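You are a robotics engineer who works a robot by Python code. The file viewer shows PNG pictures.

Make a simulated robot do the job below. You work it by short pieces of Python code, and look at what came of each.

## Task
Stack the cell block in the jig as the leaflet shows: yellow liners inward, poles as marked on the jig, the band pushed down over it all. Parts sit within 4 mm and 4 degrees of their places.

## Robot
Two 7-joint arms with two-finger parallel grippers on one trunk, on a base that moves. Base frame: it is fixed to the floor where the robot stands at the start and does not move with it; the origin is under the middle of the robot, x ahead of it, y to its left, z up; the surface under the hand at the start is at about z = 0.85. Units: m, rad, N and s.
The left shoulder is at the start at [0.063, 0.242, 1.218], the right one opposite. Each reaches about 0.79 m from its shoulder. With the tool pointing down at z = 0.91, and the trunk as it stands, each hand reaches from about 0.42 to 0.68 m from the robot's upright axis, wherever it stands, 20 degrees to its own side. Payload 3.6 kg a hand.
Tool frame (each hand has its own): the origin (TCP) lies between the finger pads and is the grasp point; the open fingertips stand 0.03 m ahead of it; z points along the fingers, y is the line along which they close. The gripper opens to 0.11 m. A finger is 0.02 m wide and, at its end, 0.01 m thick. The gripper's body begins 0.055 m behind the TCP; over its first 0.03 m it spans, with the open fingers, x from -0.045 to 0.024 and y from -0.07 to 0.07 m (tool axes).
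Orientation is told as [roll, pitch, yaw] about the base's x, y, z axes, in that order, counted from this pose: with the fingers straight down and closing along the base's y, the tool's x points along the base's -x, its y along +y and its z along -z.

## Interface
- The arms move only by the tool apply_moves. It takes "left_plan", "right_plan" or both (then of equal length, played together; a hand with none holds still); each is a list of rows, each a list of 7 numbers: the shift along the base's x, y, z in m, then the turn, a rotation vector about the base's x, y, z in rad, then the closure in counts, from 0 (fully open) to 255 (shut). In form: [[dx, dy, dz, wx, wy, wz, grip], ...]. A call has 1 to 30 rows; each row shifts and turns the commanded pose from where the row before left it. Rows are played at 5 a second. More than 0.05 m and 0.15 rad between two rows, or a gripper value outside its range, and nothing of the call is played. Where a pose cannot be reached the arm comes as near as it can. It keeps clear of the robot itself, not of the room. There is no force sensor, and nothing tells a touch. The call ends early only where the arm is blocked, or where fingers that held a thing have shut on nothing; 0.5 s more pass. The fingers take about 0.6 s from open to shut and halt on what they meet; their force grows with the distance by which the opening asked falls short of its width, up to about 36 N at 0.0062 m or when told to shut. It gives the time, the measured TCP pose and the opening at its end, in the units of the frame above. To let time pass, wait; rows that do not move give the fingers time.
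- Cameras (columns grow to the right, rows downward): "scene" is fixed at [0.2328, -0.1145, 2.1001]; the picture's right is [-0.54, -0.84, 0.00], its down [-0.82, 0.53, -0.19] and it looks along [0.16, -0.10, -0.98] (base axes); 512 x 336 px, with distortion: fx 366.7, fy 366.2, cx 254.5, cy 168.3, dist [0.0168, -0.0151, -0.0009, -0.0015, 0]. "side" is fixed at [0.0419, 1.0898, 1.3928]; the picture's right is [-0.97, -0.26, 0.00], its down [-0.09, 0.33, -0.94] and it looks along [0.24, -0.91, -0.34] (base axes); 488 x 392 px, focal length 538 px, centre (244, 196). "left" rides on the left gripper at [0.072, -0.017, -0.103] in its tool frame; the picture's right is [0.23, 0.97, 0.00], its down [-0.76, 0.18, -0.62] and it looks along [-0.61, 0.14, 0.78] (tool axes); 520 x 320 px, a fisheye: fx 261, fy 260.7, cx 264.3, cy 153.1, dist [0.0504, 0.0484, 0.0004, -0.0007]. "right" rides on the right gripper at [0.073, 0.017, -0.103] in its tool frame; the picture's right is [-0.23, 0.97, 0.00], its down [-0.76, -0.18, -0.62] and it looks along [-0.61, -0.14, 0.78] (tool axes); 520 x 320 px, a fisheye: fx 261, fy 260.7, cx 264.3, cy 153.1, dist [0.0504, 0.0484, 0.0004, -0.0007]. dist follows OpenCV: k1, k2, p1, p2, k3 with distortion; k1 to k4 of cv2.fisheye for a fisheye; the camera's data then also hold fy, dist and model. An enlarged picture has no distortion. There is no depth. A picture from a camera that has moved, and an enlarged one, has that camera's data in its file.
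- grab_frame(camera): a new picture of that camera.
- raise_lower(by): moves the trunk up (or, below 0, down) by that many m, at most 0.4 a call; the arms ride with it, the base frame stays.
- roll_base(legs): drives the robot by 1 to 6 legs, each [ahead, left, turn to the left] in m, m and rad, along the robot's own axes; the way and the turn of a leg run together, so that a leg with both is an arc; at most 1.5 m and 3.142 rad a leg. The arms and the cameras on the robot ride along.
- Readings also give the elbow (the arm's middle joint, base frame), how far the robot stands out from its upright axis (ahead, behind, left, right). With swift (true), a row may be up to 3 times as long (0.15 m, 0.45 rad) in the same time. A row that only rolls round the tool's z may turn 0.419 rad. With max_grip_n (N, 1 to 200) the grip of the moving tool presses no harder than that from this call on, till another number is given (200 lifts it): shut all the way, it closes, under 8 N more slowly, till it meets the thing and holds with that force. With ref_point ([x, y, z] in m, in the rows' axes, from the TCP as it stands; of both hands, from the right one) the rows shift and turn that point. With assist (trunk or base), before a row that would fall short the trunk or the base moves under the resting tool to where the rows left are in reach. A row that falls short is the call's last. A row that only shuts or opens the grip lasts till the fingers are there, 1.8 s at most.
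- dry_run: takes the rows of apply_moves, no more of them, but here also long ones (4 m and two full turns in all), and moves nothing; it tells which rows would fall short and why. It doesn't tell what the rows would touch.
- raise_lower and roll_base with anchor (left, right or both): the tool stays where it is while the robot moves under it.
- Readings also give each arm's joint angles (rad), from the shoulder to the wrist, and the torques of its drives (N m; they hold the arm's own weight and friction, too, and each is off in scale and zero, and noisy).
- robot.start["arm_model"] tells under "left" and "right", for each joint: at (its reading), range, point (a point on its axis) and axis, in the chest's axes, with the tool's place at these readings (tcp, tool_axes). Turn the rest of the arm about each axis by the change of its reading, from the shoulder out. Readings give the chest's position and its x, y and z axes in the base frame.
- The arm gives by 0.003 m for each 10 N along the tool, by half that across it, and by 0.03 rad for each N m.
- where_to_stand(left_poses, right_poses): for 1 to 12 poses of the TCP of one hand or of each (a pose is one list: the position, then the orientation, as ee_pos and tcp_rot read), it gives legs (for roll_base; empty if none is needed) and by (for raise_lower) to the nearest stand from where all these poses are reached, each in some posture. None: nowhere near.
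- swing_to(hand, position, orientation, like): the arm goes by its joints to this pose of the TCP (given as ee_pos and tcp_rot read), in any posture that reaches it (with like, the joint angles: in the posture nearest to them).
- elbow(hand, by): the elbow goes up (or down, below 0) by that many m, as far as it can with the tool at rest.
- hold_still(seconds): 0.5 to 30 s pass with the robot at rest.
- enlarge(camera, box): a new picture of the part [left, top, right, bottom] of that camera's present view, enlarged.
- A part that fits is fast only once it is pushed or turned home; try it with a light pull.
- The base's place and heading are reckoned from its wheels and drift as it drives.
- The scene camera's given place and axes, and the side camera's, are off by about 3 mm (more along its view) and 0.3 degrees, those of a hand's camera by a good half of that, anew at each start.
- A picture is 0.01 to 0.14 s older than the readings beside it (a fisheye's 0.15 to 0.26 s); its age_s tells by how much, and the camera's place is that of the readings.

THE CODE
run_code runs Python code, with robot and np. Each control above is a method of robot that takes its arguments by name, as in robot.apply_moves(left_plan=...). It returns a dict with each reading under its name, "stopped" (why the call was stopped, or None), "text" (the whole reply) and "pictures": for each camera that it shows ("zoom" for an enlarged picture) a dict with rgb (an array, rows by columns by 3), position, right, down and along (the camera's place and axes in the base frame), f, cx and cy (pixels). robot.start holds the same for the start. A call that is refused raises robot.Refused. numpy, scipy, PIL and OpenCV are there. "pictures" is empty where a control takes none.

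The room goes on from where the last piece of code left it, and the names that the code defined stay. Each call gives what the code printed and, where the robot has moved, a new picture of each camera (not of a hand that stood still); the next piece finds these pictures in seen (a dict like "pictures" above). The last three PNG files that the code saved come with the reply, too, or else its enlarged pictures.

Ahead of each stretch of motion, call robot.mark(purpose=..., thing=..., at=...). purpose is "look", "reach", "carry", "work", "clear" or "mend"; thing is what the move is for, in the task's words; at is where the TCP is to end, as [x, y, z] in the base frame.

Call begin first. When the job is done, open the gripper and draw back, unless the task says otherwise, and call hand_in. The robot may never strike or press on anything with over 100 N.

Request:
begin()

```text
The code runs in /workdir/runs/start0.
time: 0.0
left_ee_pos: [0.3462, -0.0493, 1.144]
left_tcp_rot: [-0.001, 0.0, 0.0]
left_opening: 0.11
left_joint angles: [2.126, 0.087, -1.614, 1.791, 2.548, -1.78, 2.227]
left_joint torques: [12.06, 3.65, 6.18, -4.33, 0.02, 0.06, 0.18]
left_elbow: [0.3485, 0.2415, 1.3481]
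right_ee_pos: [0.3338, -0.3381, 1.1154]
right_tcp_rot: [-0.002, 0.0, 0.002]
right_opening: 0.11
right_joint angles: [1.461, 1.368, -0.972, 2.297, 2.698, -2.402, 1.855]
right_joint torques: [6.22, 2.67, 5.43, -0.49, 0.03, 0.02, 0.09]
right_elbow: [0.1494, -0.542, 1.216]
trunk travel left (down, up): [-0.333, 0.43]
robot x, y, heading: [-0.0018, 0.0029, -0.0]
stands out: [0.423, 0.289, 0.306, 0.613]
chest position: [0.0431, -0.0003, 1.2197]
chest axes: [[0.9928, 0.0, -0.1199], [0.0, 1.0, 0.0002], [0.1199, -0.0002, 0.9928]]
at 0 s; pictures: scene, right, left, side
```

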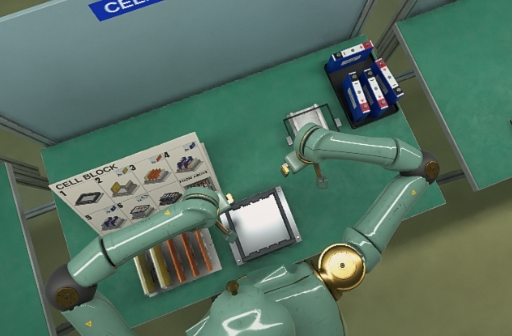

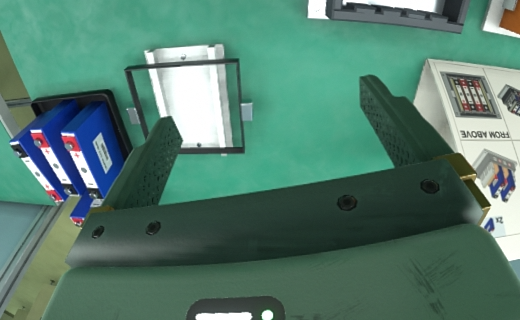

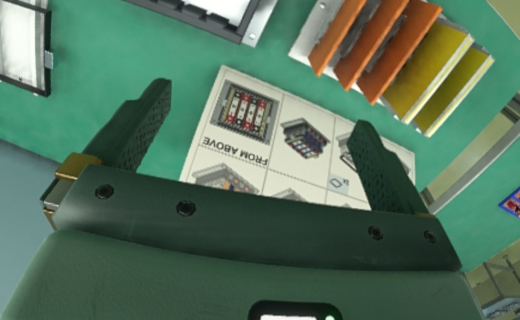

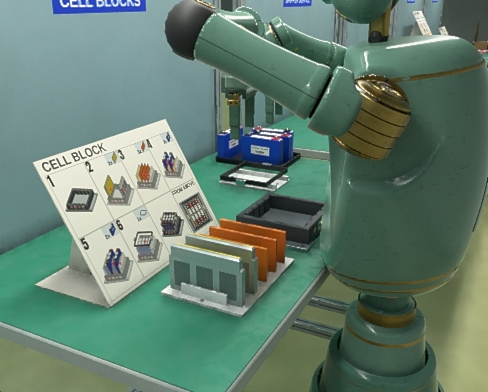

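```python
from PIL import Image
import cv2
print(robot.start.keys())
def save(p,name):
    Image.fromarray(p['rgb']).save(name)
r=robot.enlarge(camera='side',box=[25,110,225,310]); p=r['pictures']['zoom']; print(r['text'],p['rgb'].shape, {k:v for k,v in p.items() if k!='rgb'}); save(p,'a.png')
r=robot.enlarge(camera='scene',box=[45,125,225,245]); p=r['pictures']['zoom']; save(p,'b.png')
r=robot.enlarge(camera='left',box=[180,55,420,215]); p=r['pictures']['zoom']; save(p,'c.png')
```

```text
dict_keys(['stopped', 'text', 'time', 'left_ee_pos', 'left_tcp_rot', 'left_opening', 'left_joint angles', 'left_joint torques', 'left_elbow', 'right_ee_pos', 'right_tcp_rot', 'right_opening', 'right_joint angles', 'right_joint torques', 'right_elbow', 'trunk travel left (down, up)', 'robot x, y, heading', 'stands out', 'chest position', 'chest axes', 'pictures', 'arm_model'])
1.96 times; it has an f, cx and cy of its own (392, 488, 3) {'position': array([0.0419, 1.0898, 1.3928]), 'right': array([-0.9665, -0.2567,  0.    ]), 'down': array([-0.0879,  0.3311, -0.9395]), 'along': array([ 0.2411, -0.908 , -0.3425]), 'f': 1055.5, 'cx': 477.2, 'cy': 168.6, 'age_s': 0.067}
at 0 s; pictures: a.png, b.png, c.png
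```

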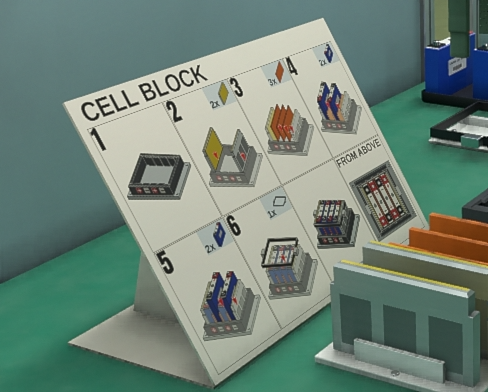

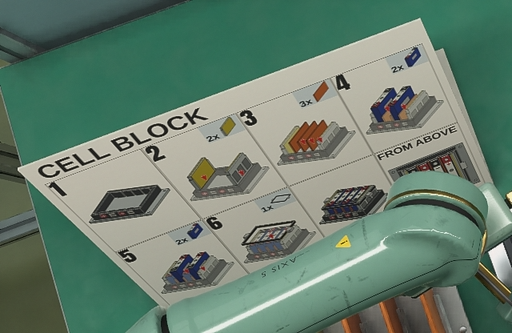

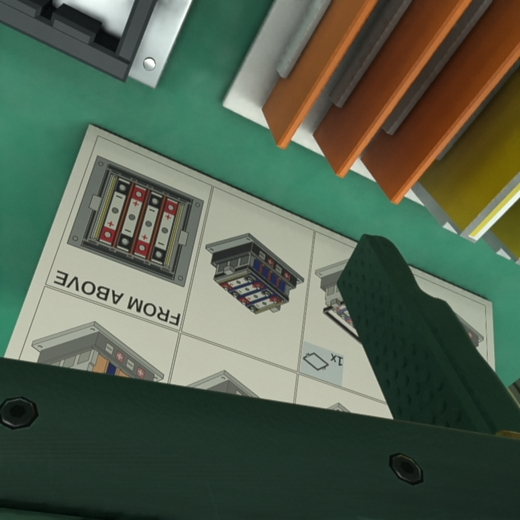

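```python
def zoom(cam,box):
    return robot.enlarge(camera=cam,box=list(box))['pictures']['zoom']
def mosaic(ps,name,cols=2,scale=1):
    ims=[p['rgb'] if isinstance(p,dict) else p for p in ps]
    h=max(i.shape[0] for i in ims); w=max(i.shape[1] for i in ims)
    rows=(len(ims)+cols-1)//cols
    M=np.zeros((rows*h,cols*w,3),np.uint8)
    for k,i in enumerate(ims):
        M[(k//cols)*h:(k//cols)*h+i.shape[0],(k%cols)*w:(k%cols)*w+i.shape[1]]=i
    if scale!=1: M=cv2.resize(M,None,fx=scale,fy=scale,interpolation=cv2.INTER_CUBIC)
    Image.fromarray(M).save(name)
mosaic([zoom('side',b) for b in ([45,165,115,221],[85,152,155,212],[120,140,180,196],[145,128,205,186])],'a.png',scale=1.5)
mosaic([zoom('side',b) for b in ([80,222,150,288],[115,205,175,268],[145,195,200,245],[170,180,225,235])],'b.png',scale=1.5)
mosaic([zoom('left',b) for b in ([205,75,285,150],[270,100,340,170])],'c.png',scale=1.5)
```

```text
at 0 s; pictures: a.png, b.png, c.png
```

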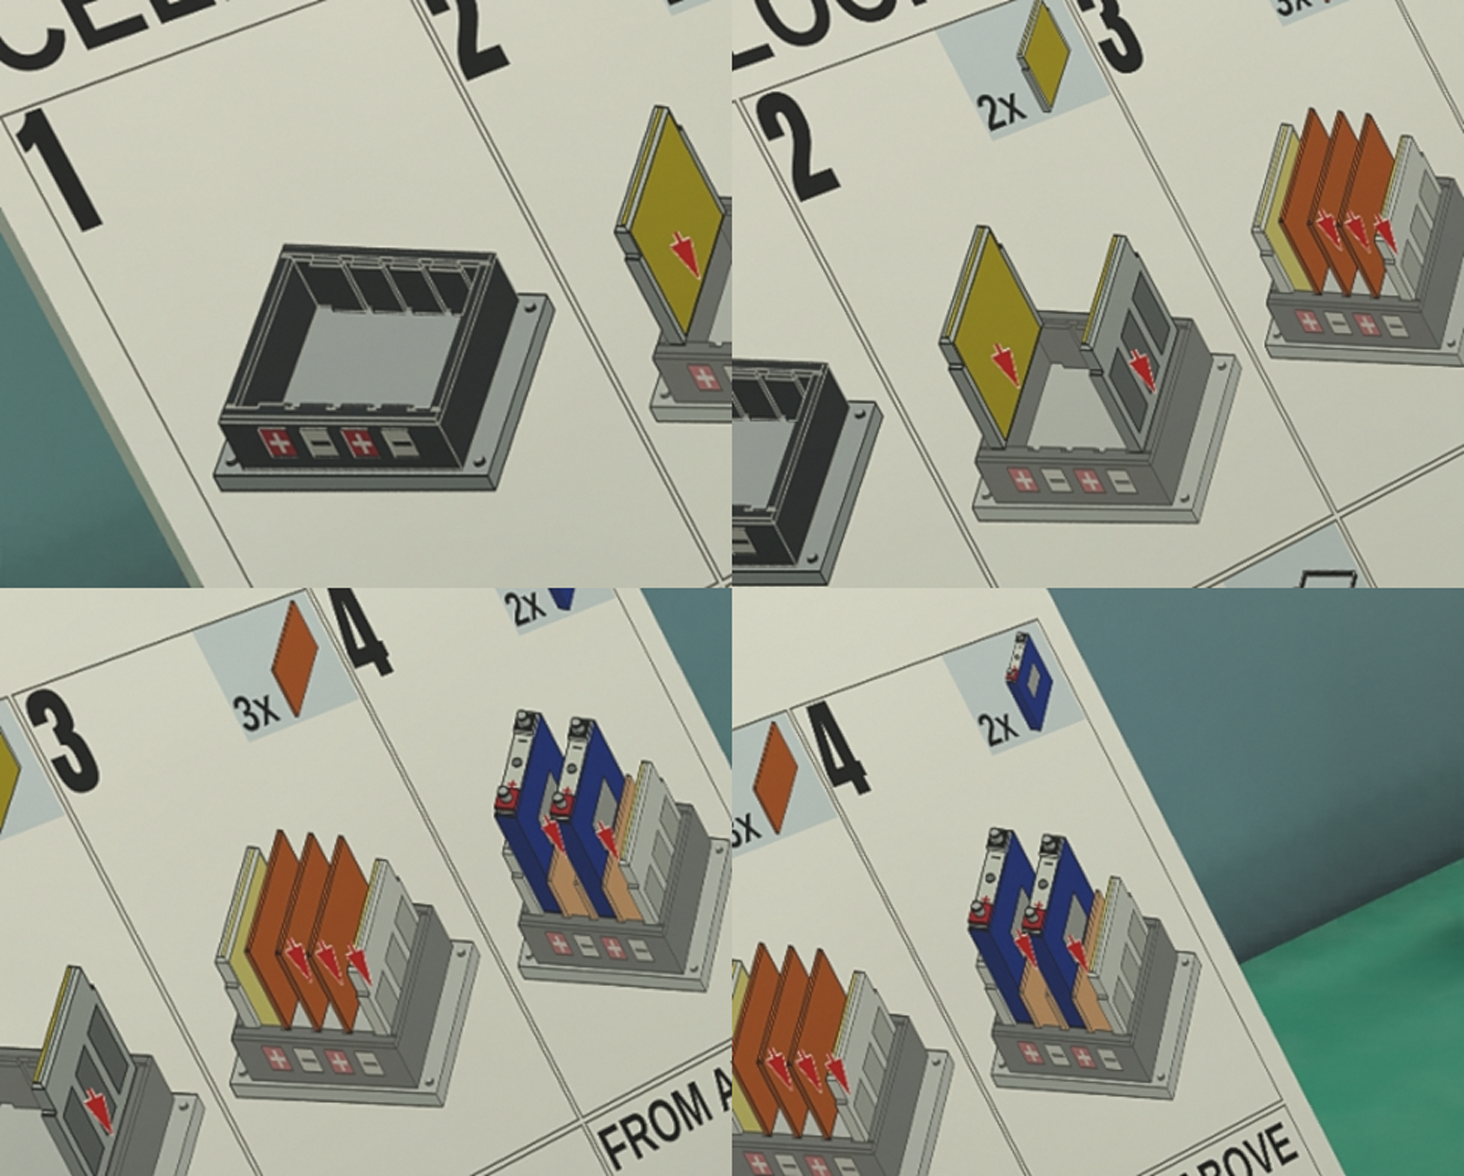

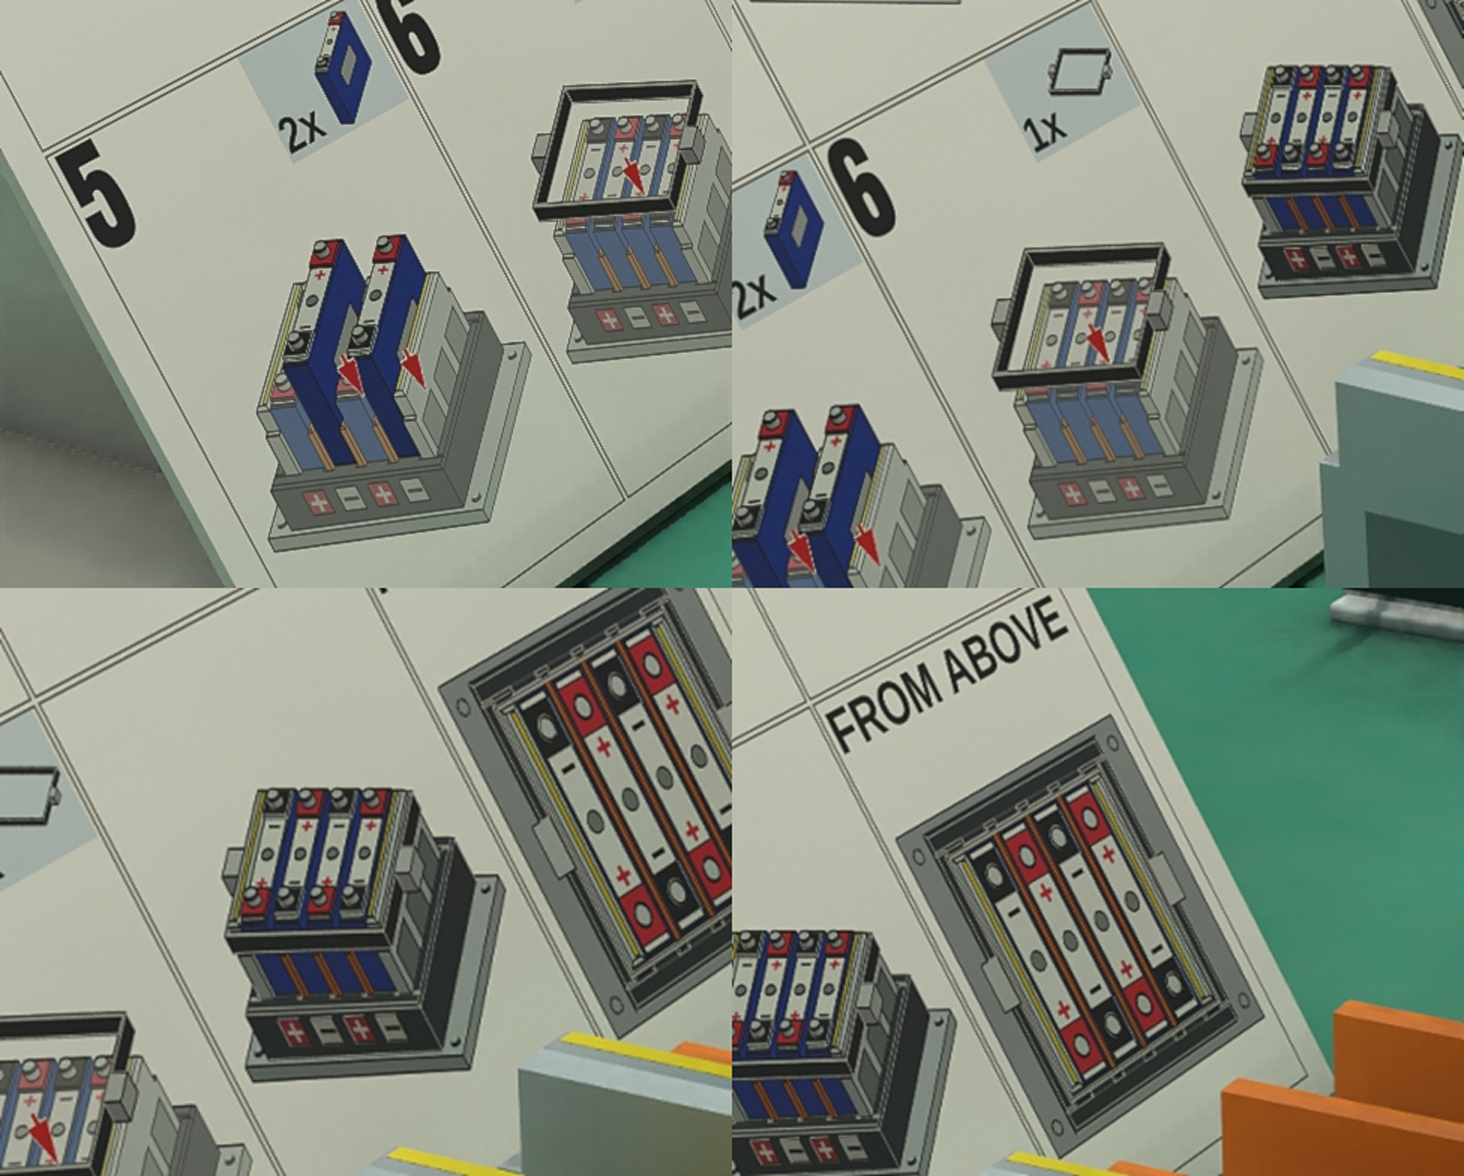

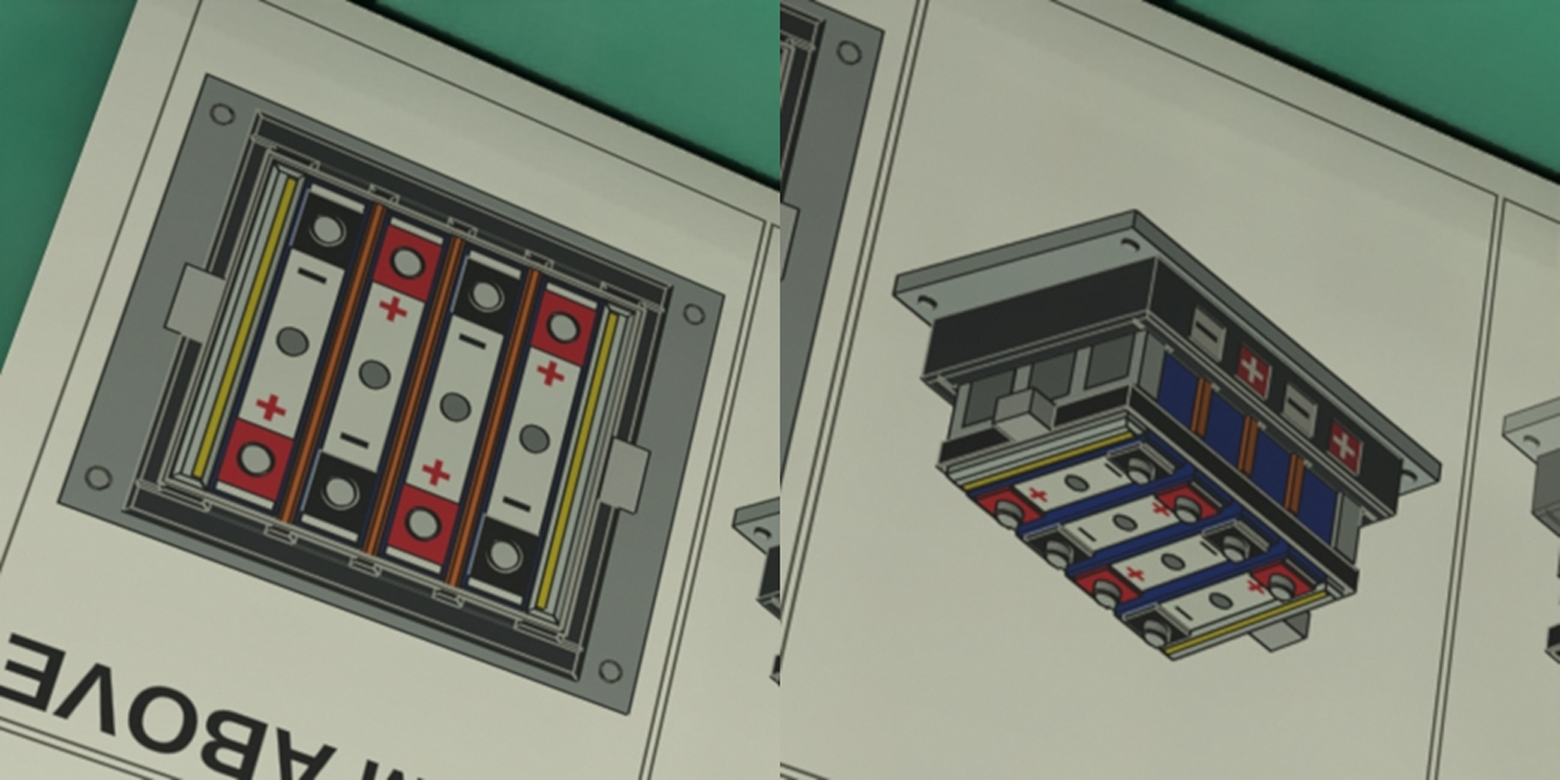

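```python
Z={}
Z['s_jig']=zoom('scene',[205,180,315,275]); Z['s_rack']=zoom('scene',[125,215,235,305]); Z['s_cells']=zoom('scene',[315,35,415,135]); Z['s_band']=zoom('scene',[275,95,355,155])
mosaic([Z['s_jig'],Z['s_rack'],Z['s_cells'],Z['s_band']],'a.png',scale=1.5)
Z['d_jig']=zoom('side',[230,180,330,260]); Z['d_rack']=zoom('side',[155,205,300,325]); Z['d_cells']=zoom('side',[212,112,305,175]); Z['d_band']=zoom('side',[212,145,295,205])
mosaic([Z['d_jig'],Z['d_rack'],Z['d_cells'],Z['d_band']],'b.png',scale=1.5)
Z['r_cells']=zoom('right',[0,80,150,230]); Z['r_band']=zoom('right',[115,30,265,170]); Z['r_jig']=zoom('right',[300,0,480,60]); Z['l_rack']=zoom('left',[280,0,500,145]); 
mosaic([Z['r_cells'],Z['r_band'],Z['r_jig'],Z['l_rack']],'c.png',scale=1.5)
for k,p in Z.items(): print(k,p['rgb'].shape,{a:(np.round(v,4) if not isinstance(v,str) else v) for a,v in p.items() if a!='rgb'})
```

```text
s_jig (333, 512, 3) {'position': array([ 0.2328, -0.1145,  2.1001]), 'right': array([-0.5434, -0.8395,  0.    ]), 'down': array([-0.8248,  0.534 , -0.1859]), 'along': array([ 0.1561, -0.101 , -0.9826]), 'f': np.float64(1283.4), 'cx': np.float64(236.5), 'cy': np.float64(-41.1), 'age_s': np.float64(0.047)}
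s_rack (333, 512, 3) {'position': array([ 0.2328, -0.1145,  2.1001]), 'right': array([-0.5434, -0.8395,  0.    ]), 'down': array([-0.8248,  0.534 , -0.1859]), 'along': array([ 0.1561, -0.101 , -0.9826]), 'f': np.float64(1356.2), 'cx': np.float64(530.5), 'cy': np.float64(-172.8), 'age_s': np.float64(0.047)}
s_cells (333, 512, 3) {'position': array([ 0.2328, -0.1145,  2.1001]), 'right': array([-0.5434, -0.8395,  0.    ]), 'down': array([-0.8248,  0.534 , -0.1859]), 'along': array([ 0.1561, -0.101 , -0.9826]), 'f': np.float64(1222.1), 'cx': np.float64(-111.9), 'cy': np.float64(443.6), 'age_s': np.float64(0.047)}
s_band (333, 512, 3) {'position': array([ 0.2328, -0.1145,  2.1001]), 'right': array([-0.5434, -0.8395,  0.    ]), 'down': array([-0.8248,  0.534 , -0.1859]), 'along': array([ 0.1561, -0.101 , -0.9826]), 'f': np.float64(2032.5), 'cx': np.float64(-79.4), 'cy': np.float64(406.2), 'age_s': np.float64(0.047)}
d_jig (392, 488, 3) {'position': array([0.0419, 1.0898, 1.3928]), 'right': array([-0.9665, -0.2567,  0.    ]), 'down': array([-0.0879,  0.3311, -0.9395]), 'along': array([ 0.2411, -0.908 , -0.3425]), 'f': np.float64(2627.9), 'cx': np.float64(68.3), 'cy': np.float64(78.9), 'age_s': np.float64(0.067)}
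d_rack (392, 488, 3) {'position': array([0.0419, 1.0898, 1.3928]), 'right': array([-0.9665, -0.2567,  0.    ]), 'down': array([-0.0879,  0.3311, -0.9395]), 'along': array([ 0.2411, -0.908 , -0.3425]), 'f': np.float64(1759.1), 'cx': np.float64(297.9), 'cy': np.float64(-29.4), 'age_s': np.float64(0.067)}
d_cells (392, 488, 3) {'position': array([0.0419, 1.0898, 1.3928]), 'right': array([-0.9665, -0.2567,  0.    ]), 'down': array([-0.0879,  0.3311, -0.9395]), 'along': array([ 0.2411, -0.908 , -0.3425]), 'f': np.float64(2825.7), 'cx': np.float64(167.9), 'cy': np.float64(471.5), 'age_s': np.float64(0.067)}
d_band (392, 488, 3) {'position': array([0.0419, 1.0898, 1.3928]), 'right': array([-0.9665, -0.2567,  0.    ]), 'down': array([-0.0879,  0.3311, -0.9395]), 'along': array([ 0.2411, -0.908 , -0.3425]), 'f': np.float64(3166.2), 'cx': np.float64(188.1), 'cy': np.float64(319.5), 'age_s': np.float64(0.067)}
r_cells (520, 520, 3) {'position': array([ 0.2599, -0.3204,  1.2201]), 'right': array([2.257e-01, 9.742e-01, 8.000e-04]), 'down': array([ 0.7605, -0.1767,  0.6248]), 'along': array([ 0.6088, -0.1404, -0.7809]), 'f': np.float64(557.5), 'cx': np.float64(777.7), 'cy': np.float64(254.0), 'age_s': np.float64(0.21)}
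r_band (520, 520, 3) {'position': array([ 0.2599, -0.3204,  1.2201]), 'right': array([2.257e-01, 9.742e-01, 8.000e-04]), 'down': array([ 0.7605, -0.1767,  0.6248]), 'along': array([ 0.6088, -0.1404, -0.7809]), 'f': np.float64(774.3), 'cx': np.float64(517.7), 'cy': np.float64(446.0), 'age_s': np.float64(0.21)}
r_jig (520, 520, 3) {'position': array([ 0.2599, -0.3204,  1.2201]), 'right': array([2.257e-01, 9.742e-01, 8.000e-04]), 'down': array([ 0.7605, -0.1767,  0.6248]), 'along': array([ 0.6088, -0.1404, -0.7809]), 'f': np.float64(537.5), 'cx': np.float64(-77.0), 'cy': np.float64(571.8), 'age_s': np.float64(0.21)}
l_rack (520, 520, 3) {'position': array([ 0.2722, -0.0646,  1.2466]), 'right': array([-0.2281,  0.9736,  0.0011]), 'down': array([0.7624, 0.178 , 0.6222]), 'along': array([ 0.6056,  0.1428, -0.7829]), 'f': np.float64(432.4), 'cx': np.float64(-26.2), 'cy': np.float64(444.0), 'age_s': np.float64(0.19)}
at 0 s; pictures: a.png, b.png, c.png
```

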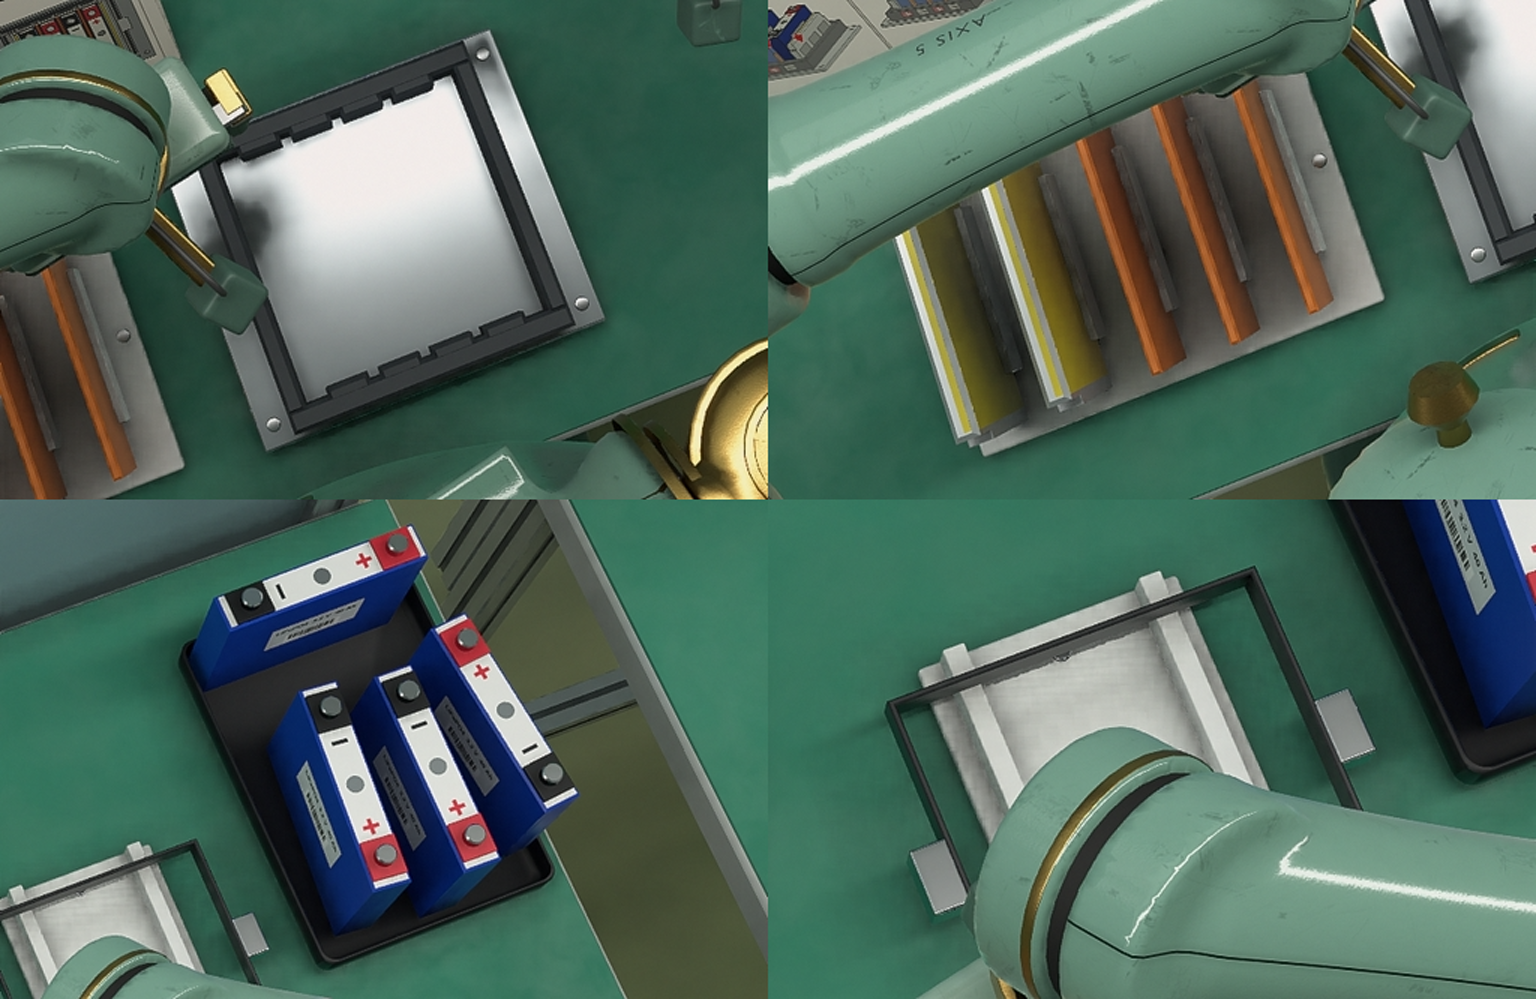

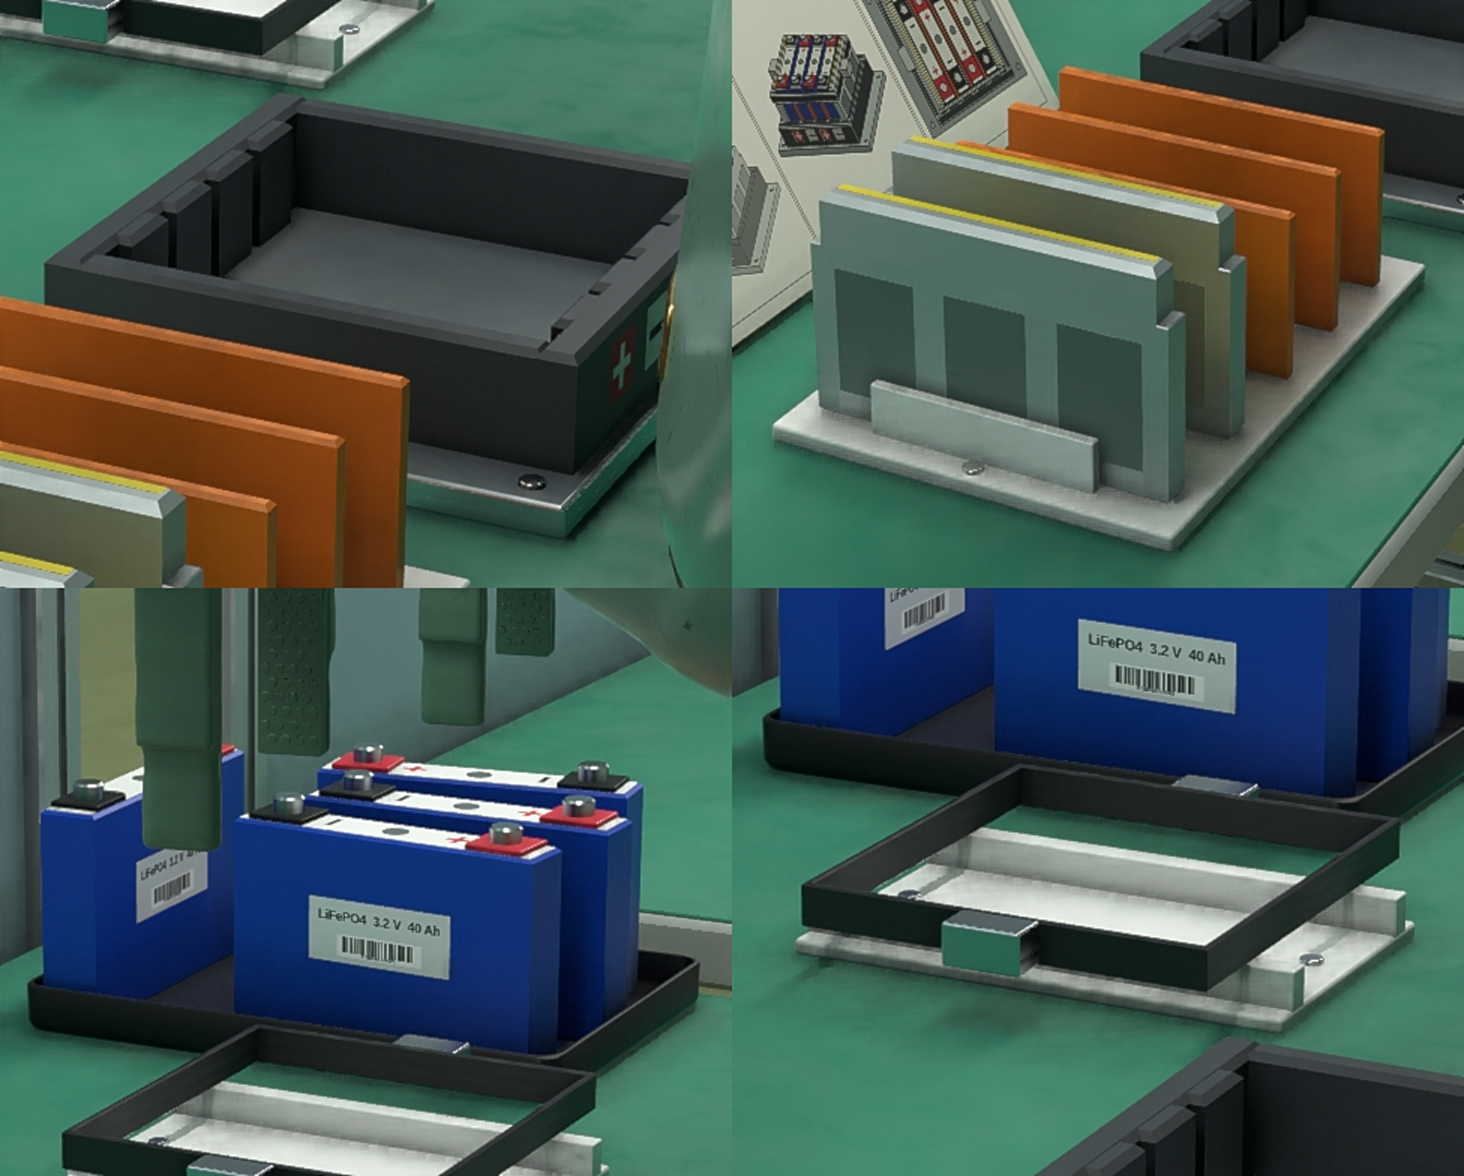

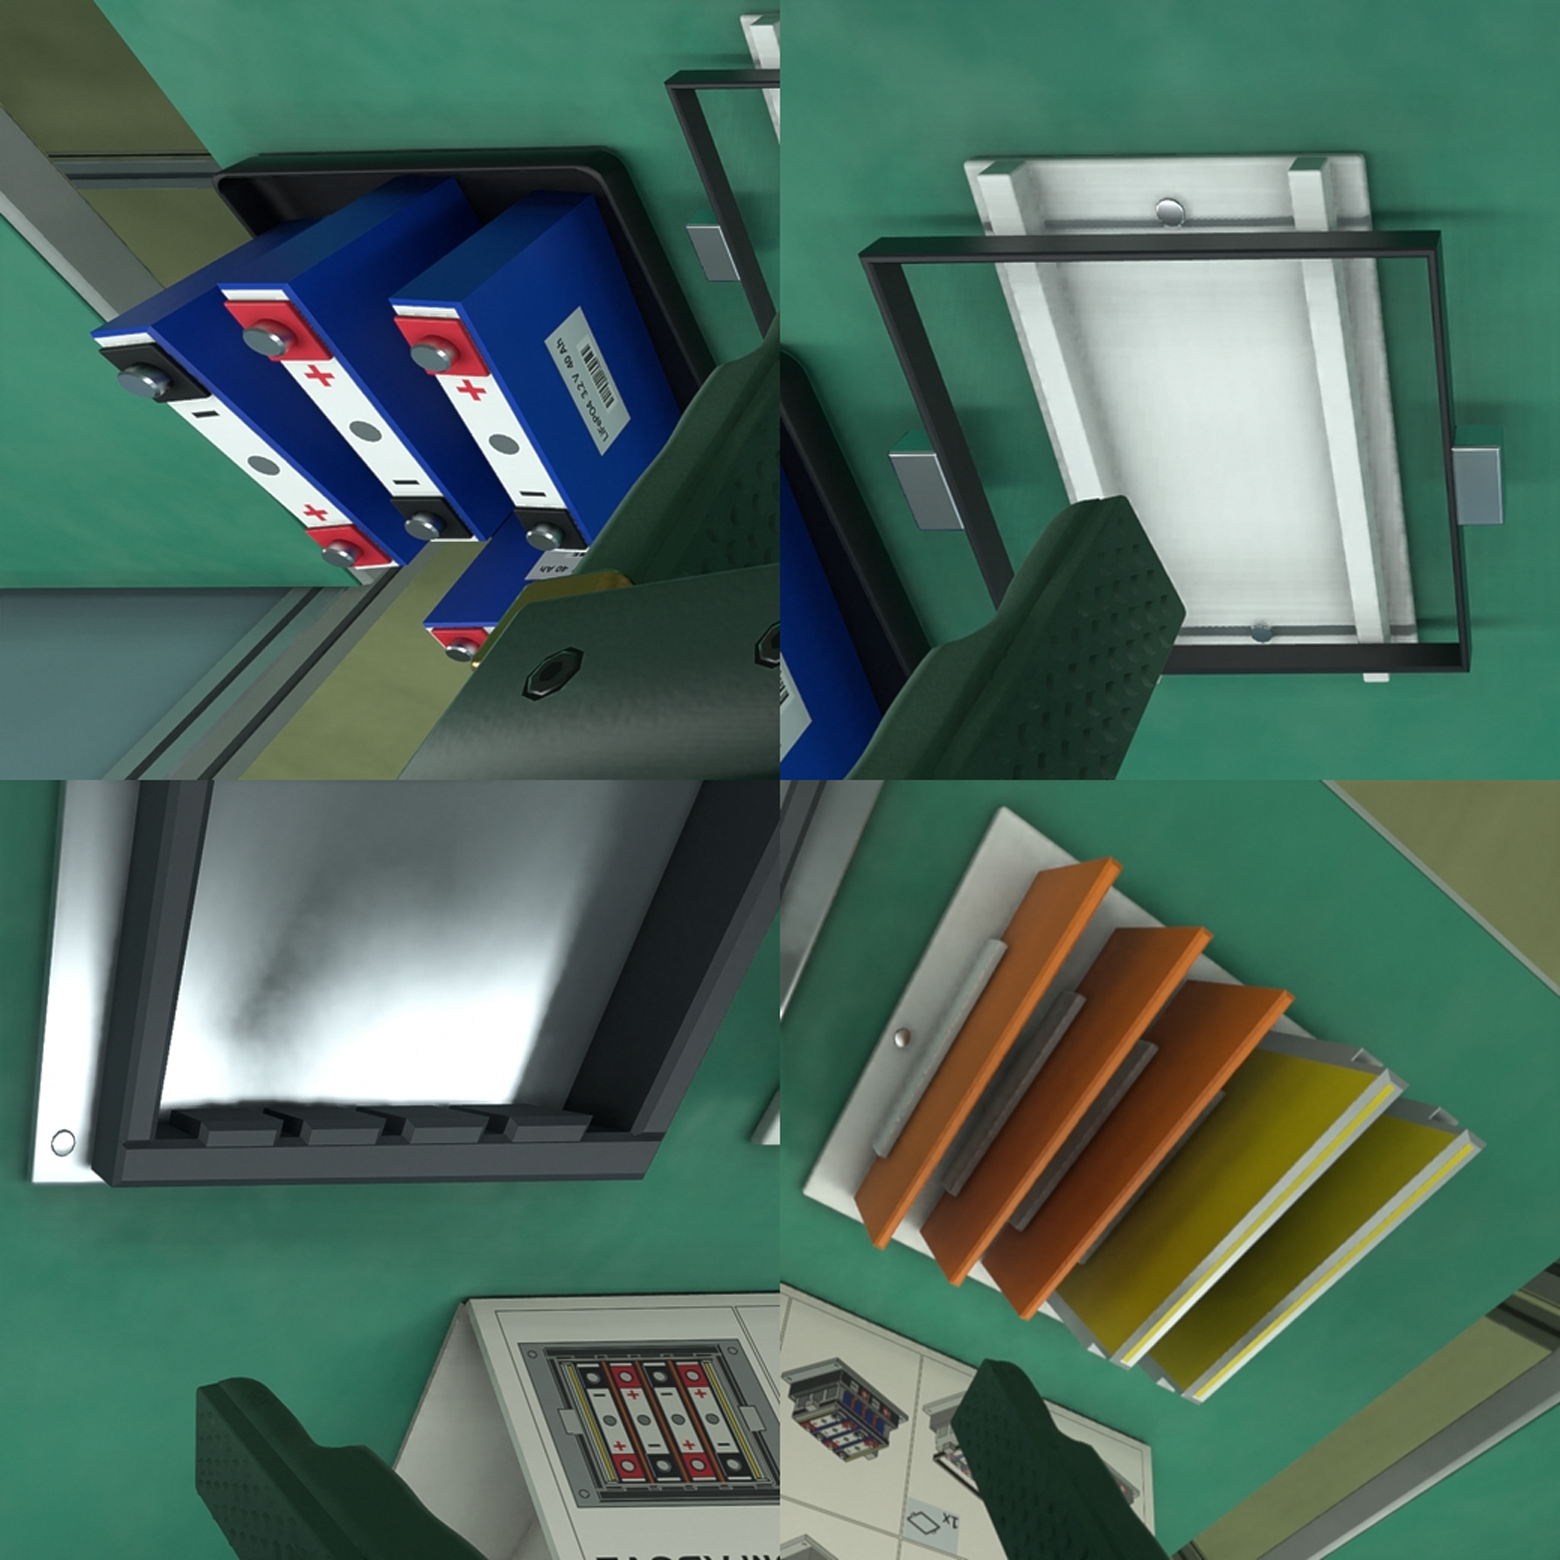

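```python
from scipy.spatial.transform import Rotation as Rot
from scipy.optimize import least_squares
np.set_printoptions(precision=4,suppress=True,linewidth=160)
def ray(p,u,v):
    d=np.array(p['along'])+np.array(p['right'])*(u-p['cx'])/p['f']+np.array(p['down'])*(v-p['cy'])/p['f']
    return np.array(p['position']),d/np.linalg.norm(d)
def proj(p,X):
    X=np.asarray(X,float)-p['position']
    z=X@p['along']
    return np.stack([p['cx']+p['f']*(X@p['right'])/z,p['cy']+p['f']*(X@p['down'])/z],-1)
def onz(p,u,v,z):
    o,d=ray(p,u,v); return o+d*(z-o[2])/d[2]
def tri(obs):
    A=np.zeros((3,3));b=np.zeros(3);rs=[]
    for p,u,v in obs:
        o,d=ray(p,u,v);M=np.eye(3)-np.outer(d,d);A+=M;b+=M@o;rs.append((o,M))
    X=np.linalg.solve(A,b)
    return X,np.array([np.linalg.norm(M@(X-o)) for o,M in rs])
off={'s_jig':(0,0),'s_rack':(768,0),'s_cells':(0,499.5),'s_band':(768,499.5),'d_jig':(0,0),'d_rack':(732,0),'d_cells':(0,588),'d_band':(732,588),'r_cells':(0,0),'r_band':(780,0),'r_jig':(0,780),'l_rack':(780,780)}
def O(k,u,v): return (Z[k],(u-off[k][0])/1.5,(v-off[k][1])/1.5)
print('jig screw near-left',tri([O('s_jig',273,425),O('d_jig',531,482)]))
print('jig screw far-right',tri([O('s_jig',483,55),O('r_jig',63,1142)]))
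print('jig top far-right',tri([O('s_jig',467,41),O('r_jig',114,1186),O('d_jig',279,93)]))
print('jig top far-left',tri([O('r_jig',644,1177),O('d_jig',45,265)]))
print('jig top near-left',tri([O('s_jig',296,433),O('d_jig',577,364)]))
for n,o in {'c1+':[O('s_cells',385,854),O('r_cells',429,356),O('d_cells',505,826)],'c1-':[O('s_cells',331,705),O('r_cells',540,537),O('d_cells',289,797)],
 'c2+':[O('s_cells',474,835),O('r_cells',264,341),O('d_cells',579,801)],'c2-':[O('s_cells',408,689),O('r_cells',421,527),O('d_cells',357,774)],
 'c3-':[O('s_cells',552,773),O('r_cells',139,381),O('d_cells',593,766)],'c3+':[O('s_cells',468,638),O('r_cells',337,554),O('d_cells',368,749)],
 'c4-':[O('s_cells',252,597),O('d_cells',89,784)],'c4+':[O('s_cells',398,543),O('r_cells',458,653)],
 'sep1 near top':[O('s_rack',1314,311),O('d_rack',1382,129),O('l_rack',1117,862)],
 'sep2 near top':[O('s_rack',1236,342),O('d_rack',1338,170),O('l_rack',1207,931)],
 'sep3 near top':[O('s_rack',1156,373),O('d_rack',1292,212),O('l_rack',1290,994)],
 'sep1 far top':[O('d_rack',1063,68),O('l_rack',880,1246)],
 'sep2 far top':[O('d_rack',1012,104),O('l_rack',956,1284)],
 'sep3 far top':[O('d_rack',960,142),O('l_rack',1027,1317)],
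 'ep1 yellow near':[O('s_rack',1056,399),O('d_rack',1218,205),O('l_rack',1391,1086)],
 'ep2 yellow near':[O('s_rack',964,434),O('d_rack',1156,260),O('l_rack',1467,1147)],
 'ep1 yellow far':[O('d_rack',911,139),O('l_rack',1125,1356)],
 'ep2 yellow far':[O('d_rack',840,186),O('l_rack',1194,1391)],
 'band far-left':[O('s_band',886,704),O('d_band',803,885),O('r_band',1470,671)],
 'band far-right':[O('s_band',1256,567),O('d_band',1020,767)],
 'band near-left':[O('d_band',1208,951),O('r_band',1438,250)],
 'band near-right':[O('d_band',1398,820),O('r_band',860,256)],
 }.items(): print(n,*tri(o))
import json
print(json.dumps(robot.start['arm_model'],default=lambda a:a.tolist()))
```

```text
jig screw near-left (array([ 0.1988, -0.0305,  0.8618]), array([0.0013, 0.0013]))
jig screw far-right (array([ 0.3173, -0.267 ,  0.8793]), array([0.0015, 0.0015]))
jig top far-right (array([ 0.3303, -0.2573,  0.9021]), array([0.0038, 0.0033, 0.0018]))
jig top far-left (array([ 0.3696, -0.0731,  0.9004]), array([0.0008, 0.0008]))
jig top near-left (array([ 0.188 , -0.0423,  0.8985]), array([0.001, 0.001]))
c1+ [ 0.3898 -0.6472  0.9596] [0.0015 0.0036 0.0023]
c1- [ 0.4939 -0.68    0.9579] [0.0015 0.0035 0.0024]
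c2+ [ 0.3689 -0.7043  0.9589] [0.0014 0.0031 0.0018]
c2- [ 0.475  -0.7295  0.9582] [0.0016 0.0037 0.0025]
c3- [ 0.3752 -0.7736  0.9581] [0.0018 0.0041 0.0026]
c3+ [ 0.4832 -0.7858  0.957 ] [0.0014 0.0036 0.0025]
c4- [ 0.5866 -0.6796  0.9605] [0.0001 0.0001]
c4+ [ 0.5661 -0.7896  0.9544] [0.0011 0.0011]
sep1 near top [0.2236 0.0597 0.9343] [0.0032 0.0014 0.003 ]
sep2 near top [0.2332 0.1044 0.9337] [0.003  0.0019 0.0028]
sep3 near top [0.2429 0.1495 0.9341] [0.0026 0.0018 0.0025]
sep1 far top [0.3765 0.031  0.9338] [0.0011 0.0011]
sep2 far top [0.3862 0.0762 0.9338] [0.0008 0.0008]
sep3 far top [0.3948 0.121  0.9339] [0.0007 0.0007]
ep1 yellow near [0.2613 0.1962 0.9561] [0.0023 0.0023 0.0018]
ep2 yellow near [0.2725 0.2468 0.9556] [0.0021 0.002  0.0015]
ep1 yellow far [0.3968 0.1696 0.9552] [0.0021 0.0021]
ep2 yellow far [0.4079 0.219  0.955 ] [0.0022 0.0022]
band far-left [ 0.5161 -0.4137  0.8854] [0.0016 0.0012 0.002 ]
band far-right [ 0.4823 -0.5793  0.8843] [0.0005 0.0005]
band near-left [ 0.3641 -0.3788  0.8862] [0.0008 0.0008]
band near-right [ 0.3289 -0.54    0.8869] [0.0016 0.0016]
{"left": {"at": [2.12651, 0.08779, -1.6146, 1.79053, 2.54853, -1.78041, 2.22634], "range": [[-1.15192, 2.96706], [-0.40143, 2.56563], [-2.56563, 2.56563], [0.03491, 2.51327], [-2.86234, 2.86234], [-2.86234, 2.86234], [-3.00197, 3.00197]], "point": [[0.0194, 0.1739, 0.0002], [0.0194, 0.242, 0.0002], [0.0986, 0.2502, 0.0494], [0.2863, 0.2403, 0.1645], [0.3027, 0.1452, 0.1698], [0.2852, -0.0488, 0.1491], [0.2918, -0.0488, 0.0945]], "axis": [[0.0, -1.0, 0.0002], [-0.5279, 0.0002, 0.8493], [-0.8461, -0.0877, -0.5258], [0.5241, 0.0434, -0.8505], [0.0893, 0.9904, 0.1055], [-0.7416, 0.5277, 0.4142], [-0.1199, 0.0001, 0.9928]], "slides": [false, false, false, false, false, false, false], "tcp":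 [0.308, -0.0488, -0.0395], "tool_axes": [[-0.9928, -0.0002, -0.1199], [-0.0002, 1.0, -0.0001], [0.1199, -0.0001, -0.9928]]}, "right": {"at": [1.46067, 1.36851, -0.97267, 2.29598, 2.69898, -2.40105, 1.85616], "range": [[-1.15192, 2.96706], [-0.40143, 2.56563], [-2.56563, 2.56563], [0.03491, 2.51327], [-2.86234, 2.86234], [-2.86234, 2.86234], [-3.00197, 3.00197]], "point": [[0.0194, -0.1734, 0.0002], [0.0194, -0.2415, 0.0003], [0.0381, -0.3332, -0.0018], [0.107, -0.5423, 0.0072], [0.1756, -0.4891, 0.0496], [0.2767, -0.3375, 0.1215], [0.2833, -0.3376, 0.0669]], "axis": [[0.0, -1.0, 0.0002], [-0.1095, -0.0002, -0.994], [0.1997, -0.9796, -0.0218], [-0.4578, -0.1129, 0.8818], [0.5159, 0.7741, 0.3669], [0.8848, 0.2445, -0.3967], [0.1207, -0.0016, -0.9927]], "slides": [false, false, false, false, false, false, false], "tcp": [0.2996, -0.3378, -0.0671], "tool_axes": [[-0.9927, -0.002, -0.1207], [-0.0018, 1.0, -0.0018], [0.1207, -0.0016, -0.9927]]}}
at 0 s; pictures: none, as the robot has not moved
```

```python
def up(p,name,s=2):
    Image.fromarray(cv2.resize(p['rgb'],None,fx=s,fy=s,interpolation=cv2.INTER_CUBIC)).save(name)
def gam(im,g=0.55): return (255*(im/255.)**g).astype(np.uint8)
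Z['s_jigF']=zoom('scene',[218,180,303,236]); Z['s_jigN']=zoom('scene',[225,218,310,274])
Z['r_jigF1']=zoom('right',[305,0,385,45]); Z['r_jigF2']=zoom('right',[385,0,470,45]); Z['l_jig']=zoom('left',[125,0,280,55])
mosaic([gam(Z['s_jigF']['rgb']),gam(Z['s_jigN']['rgb'])],'a.png',cols=1,scale=2.3)
mosaic([gam(Z['r_jigF1']['rgb']),gam(Z['r_jigF2']['rgb'])],'b.png',cols=2,scale=1.5)
mosaic([gam(Z['l_jig']['rgb'])],'c.png',cols=1,scale=2)
```

```text
at 0 s; pictures: a.png, b.png, c.png
```

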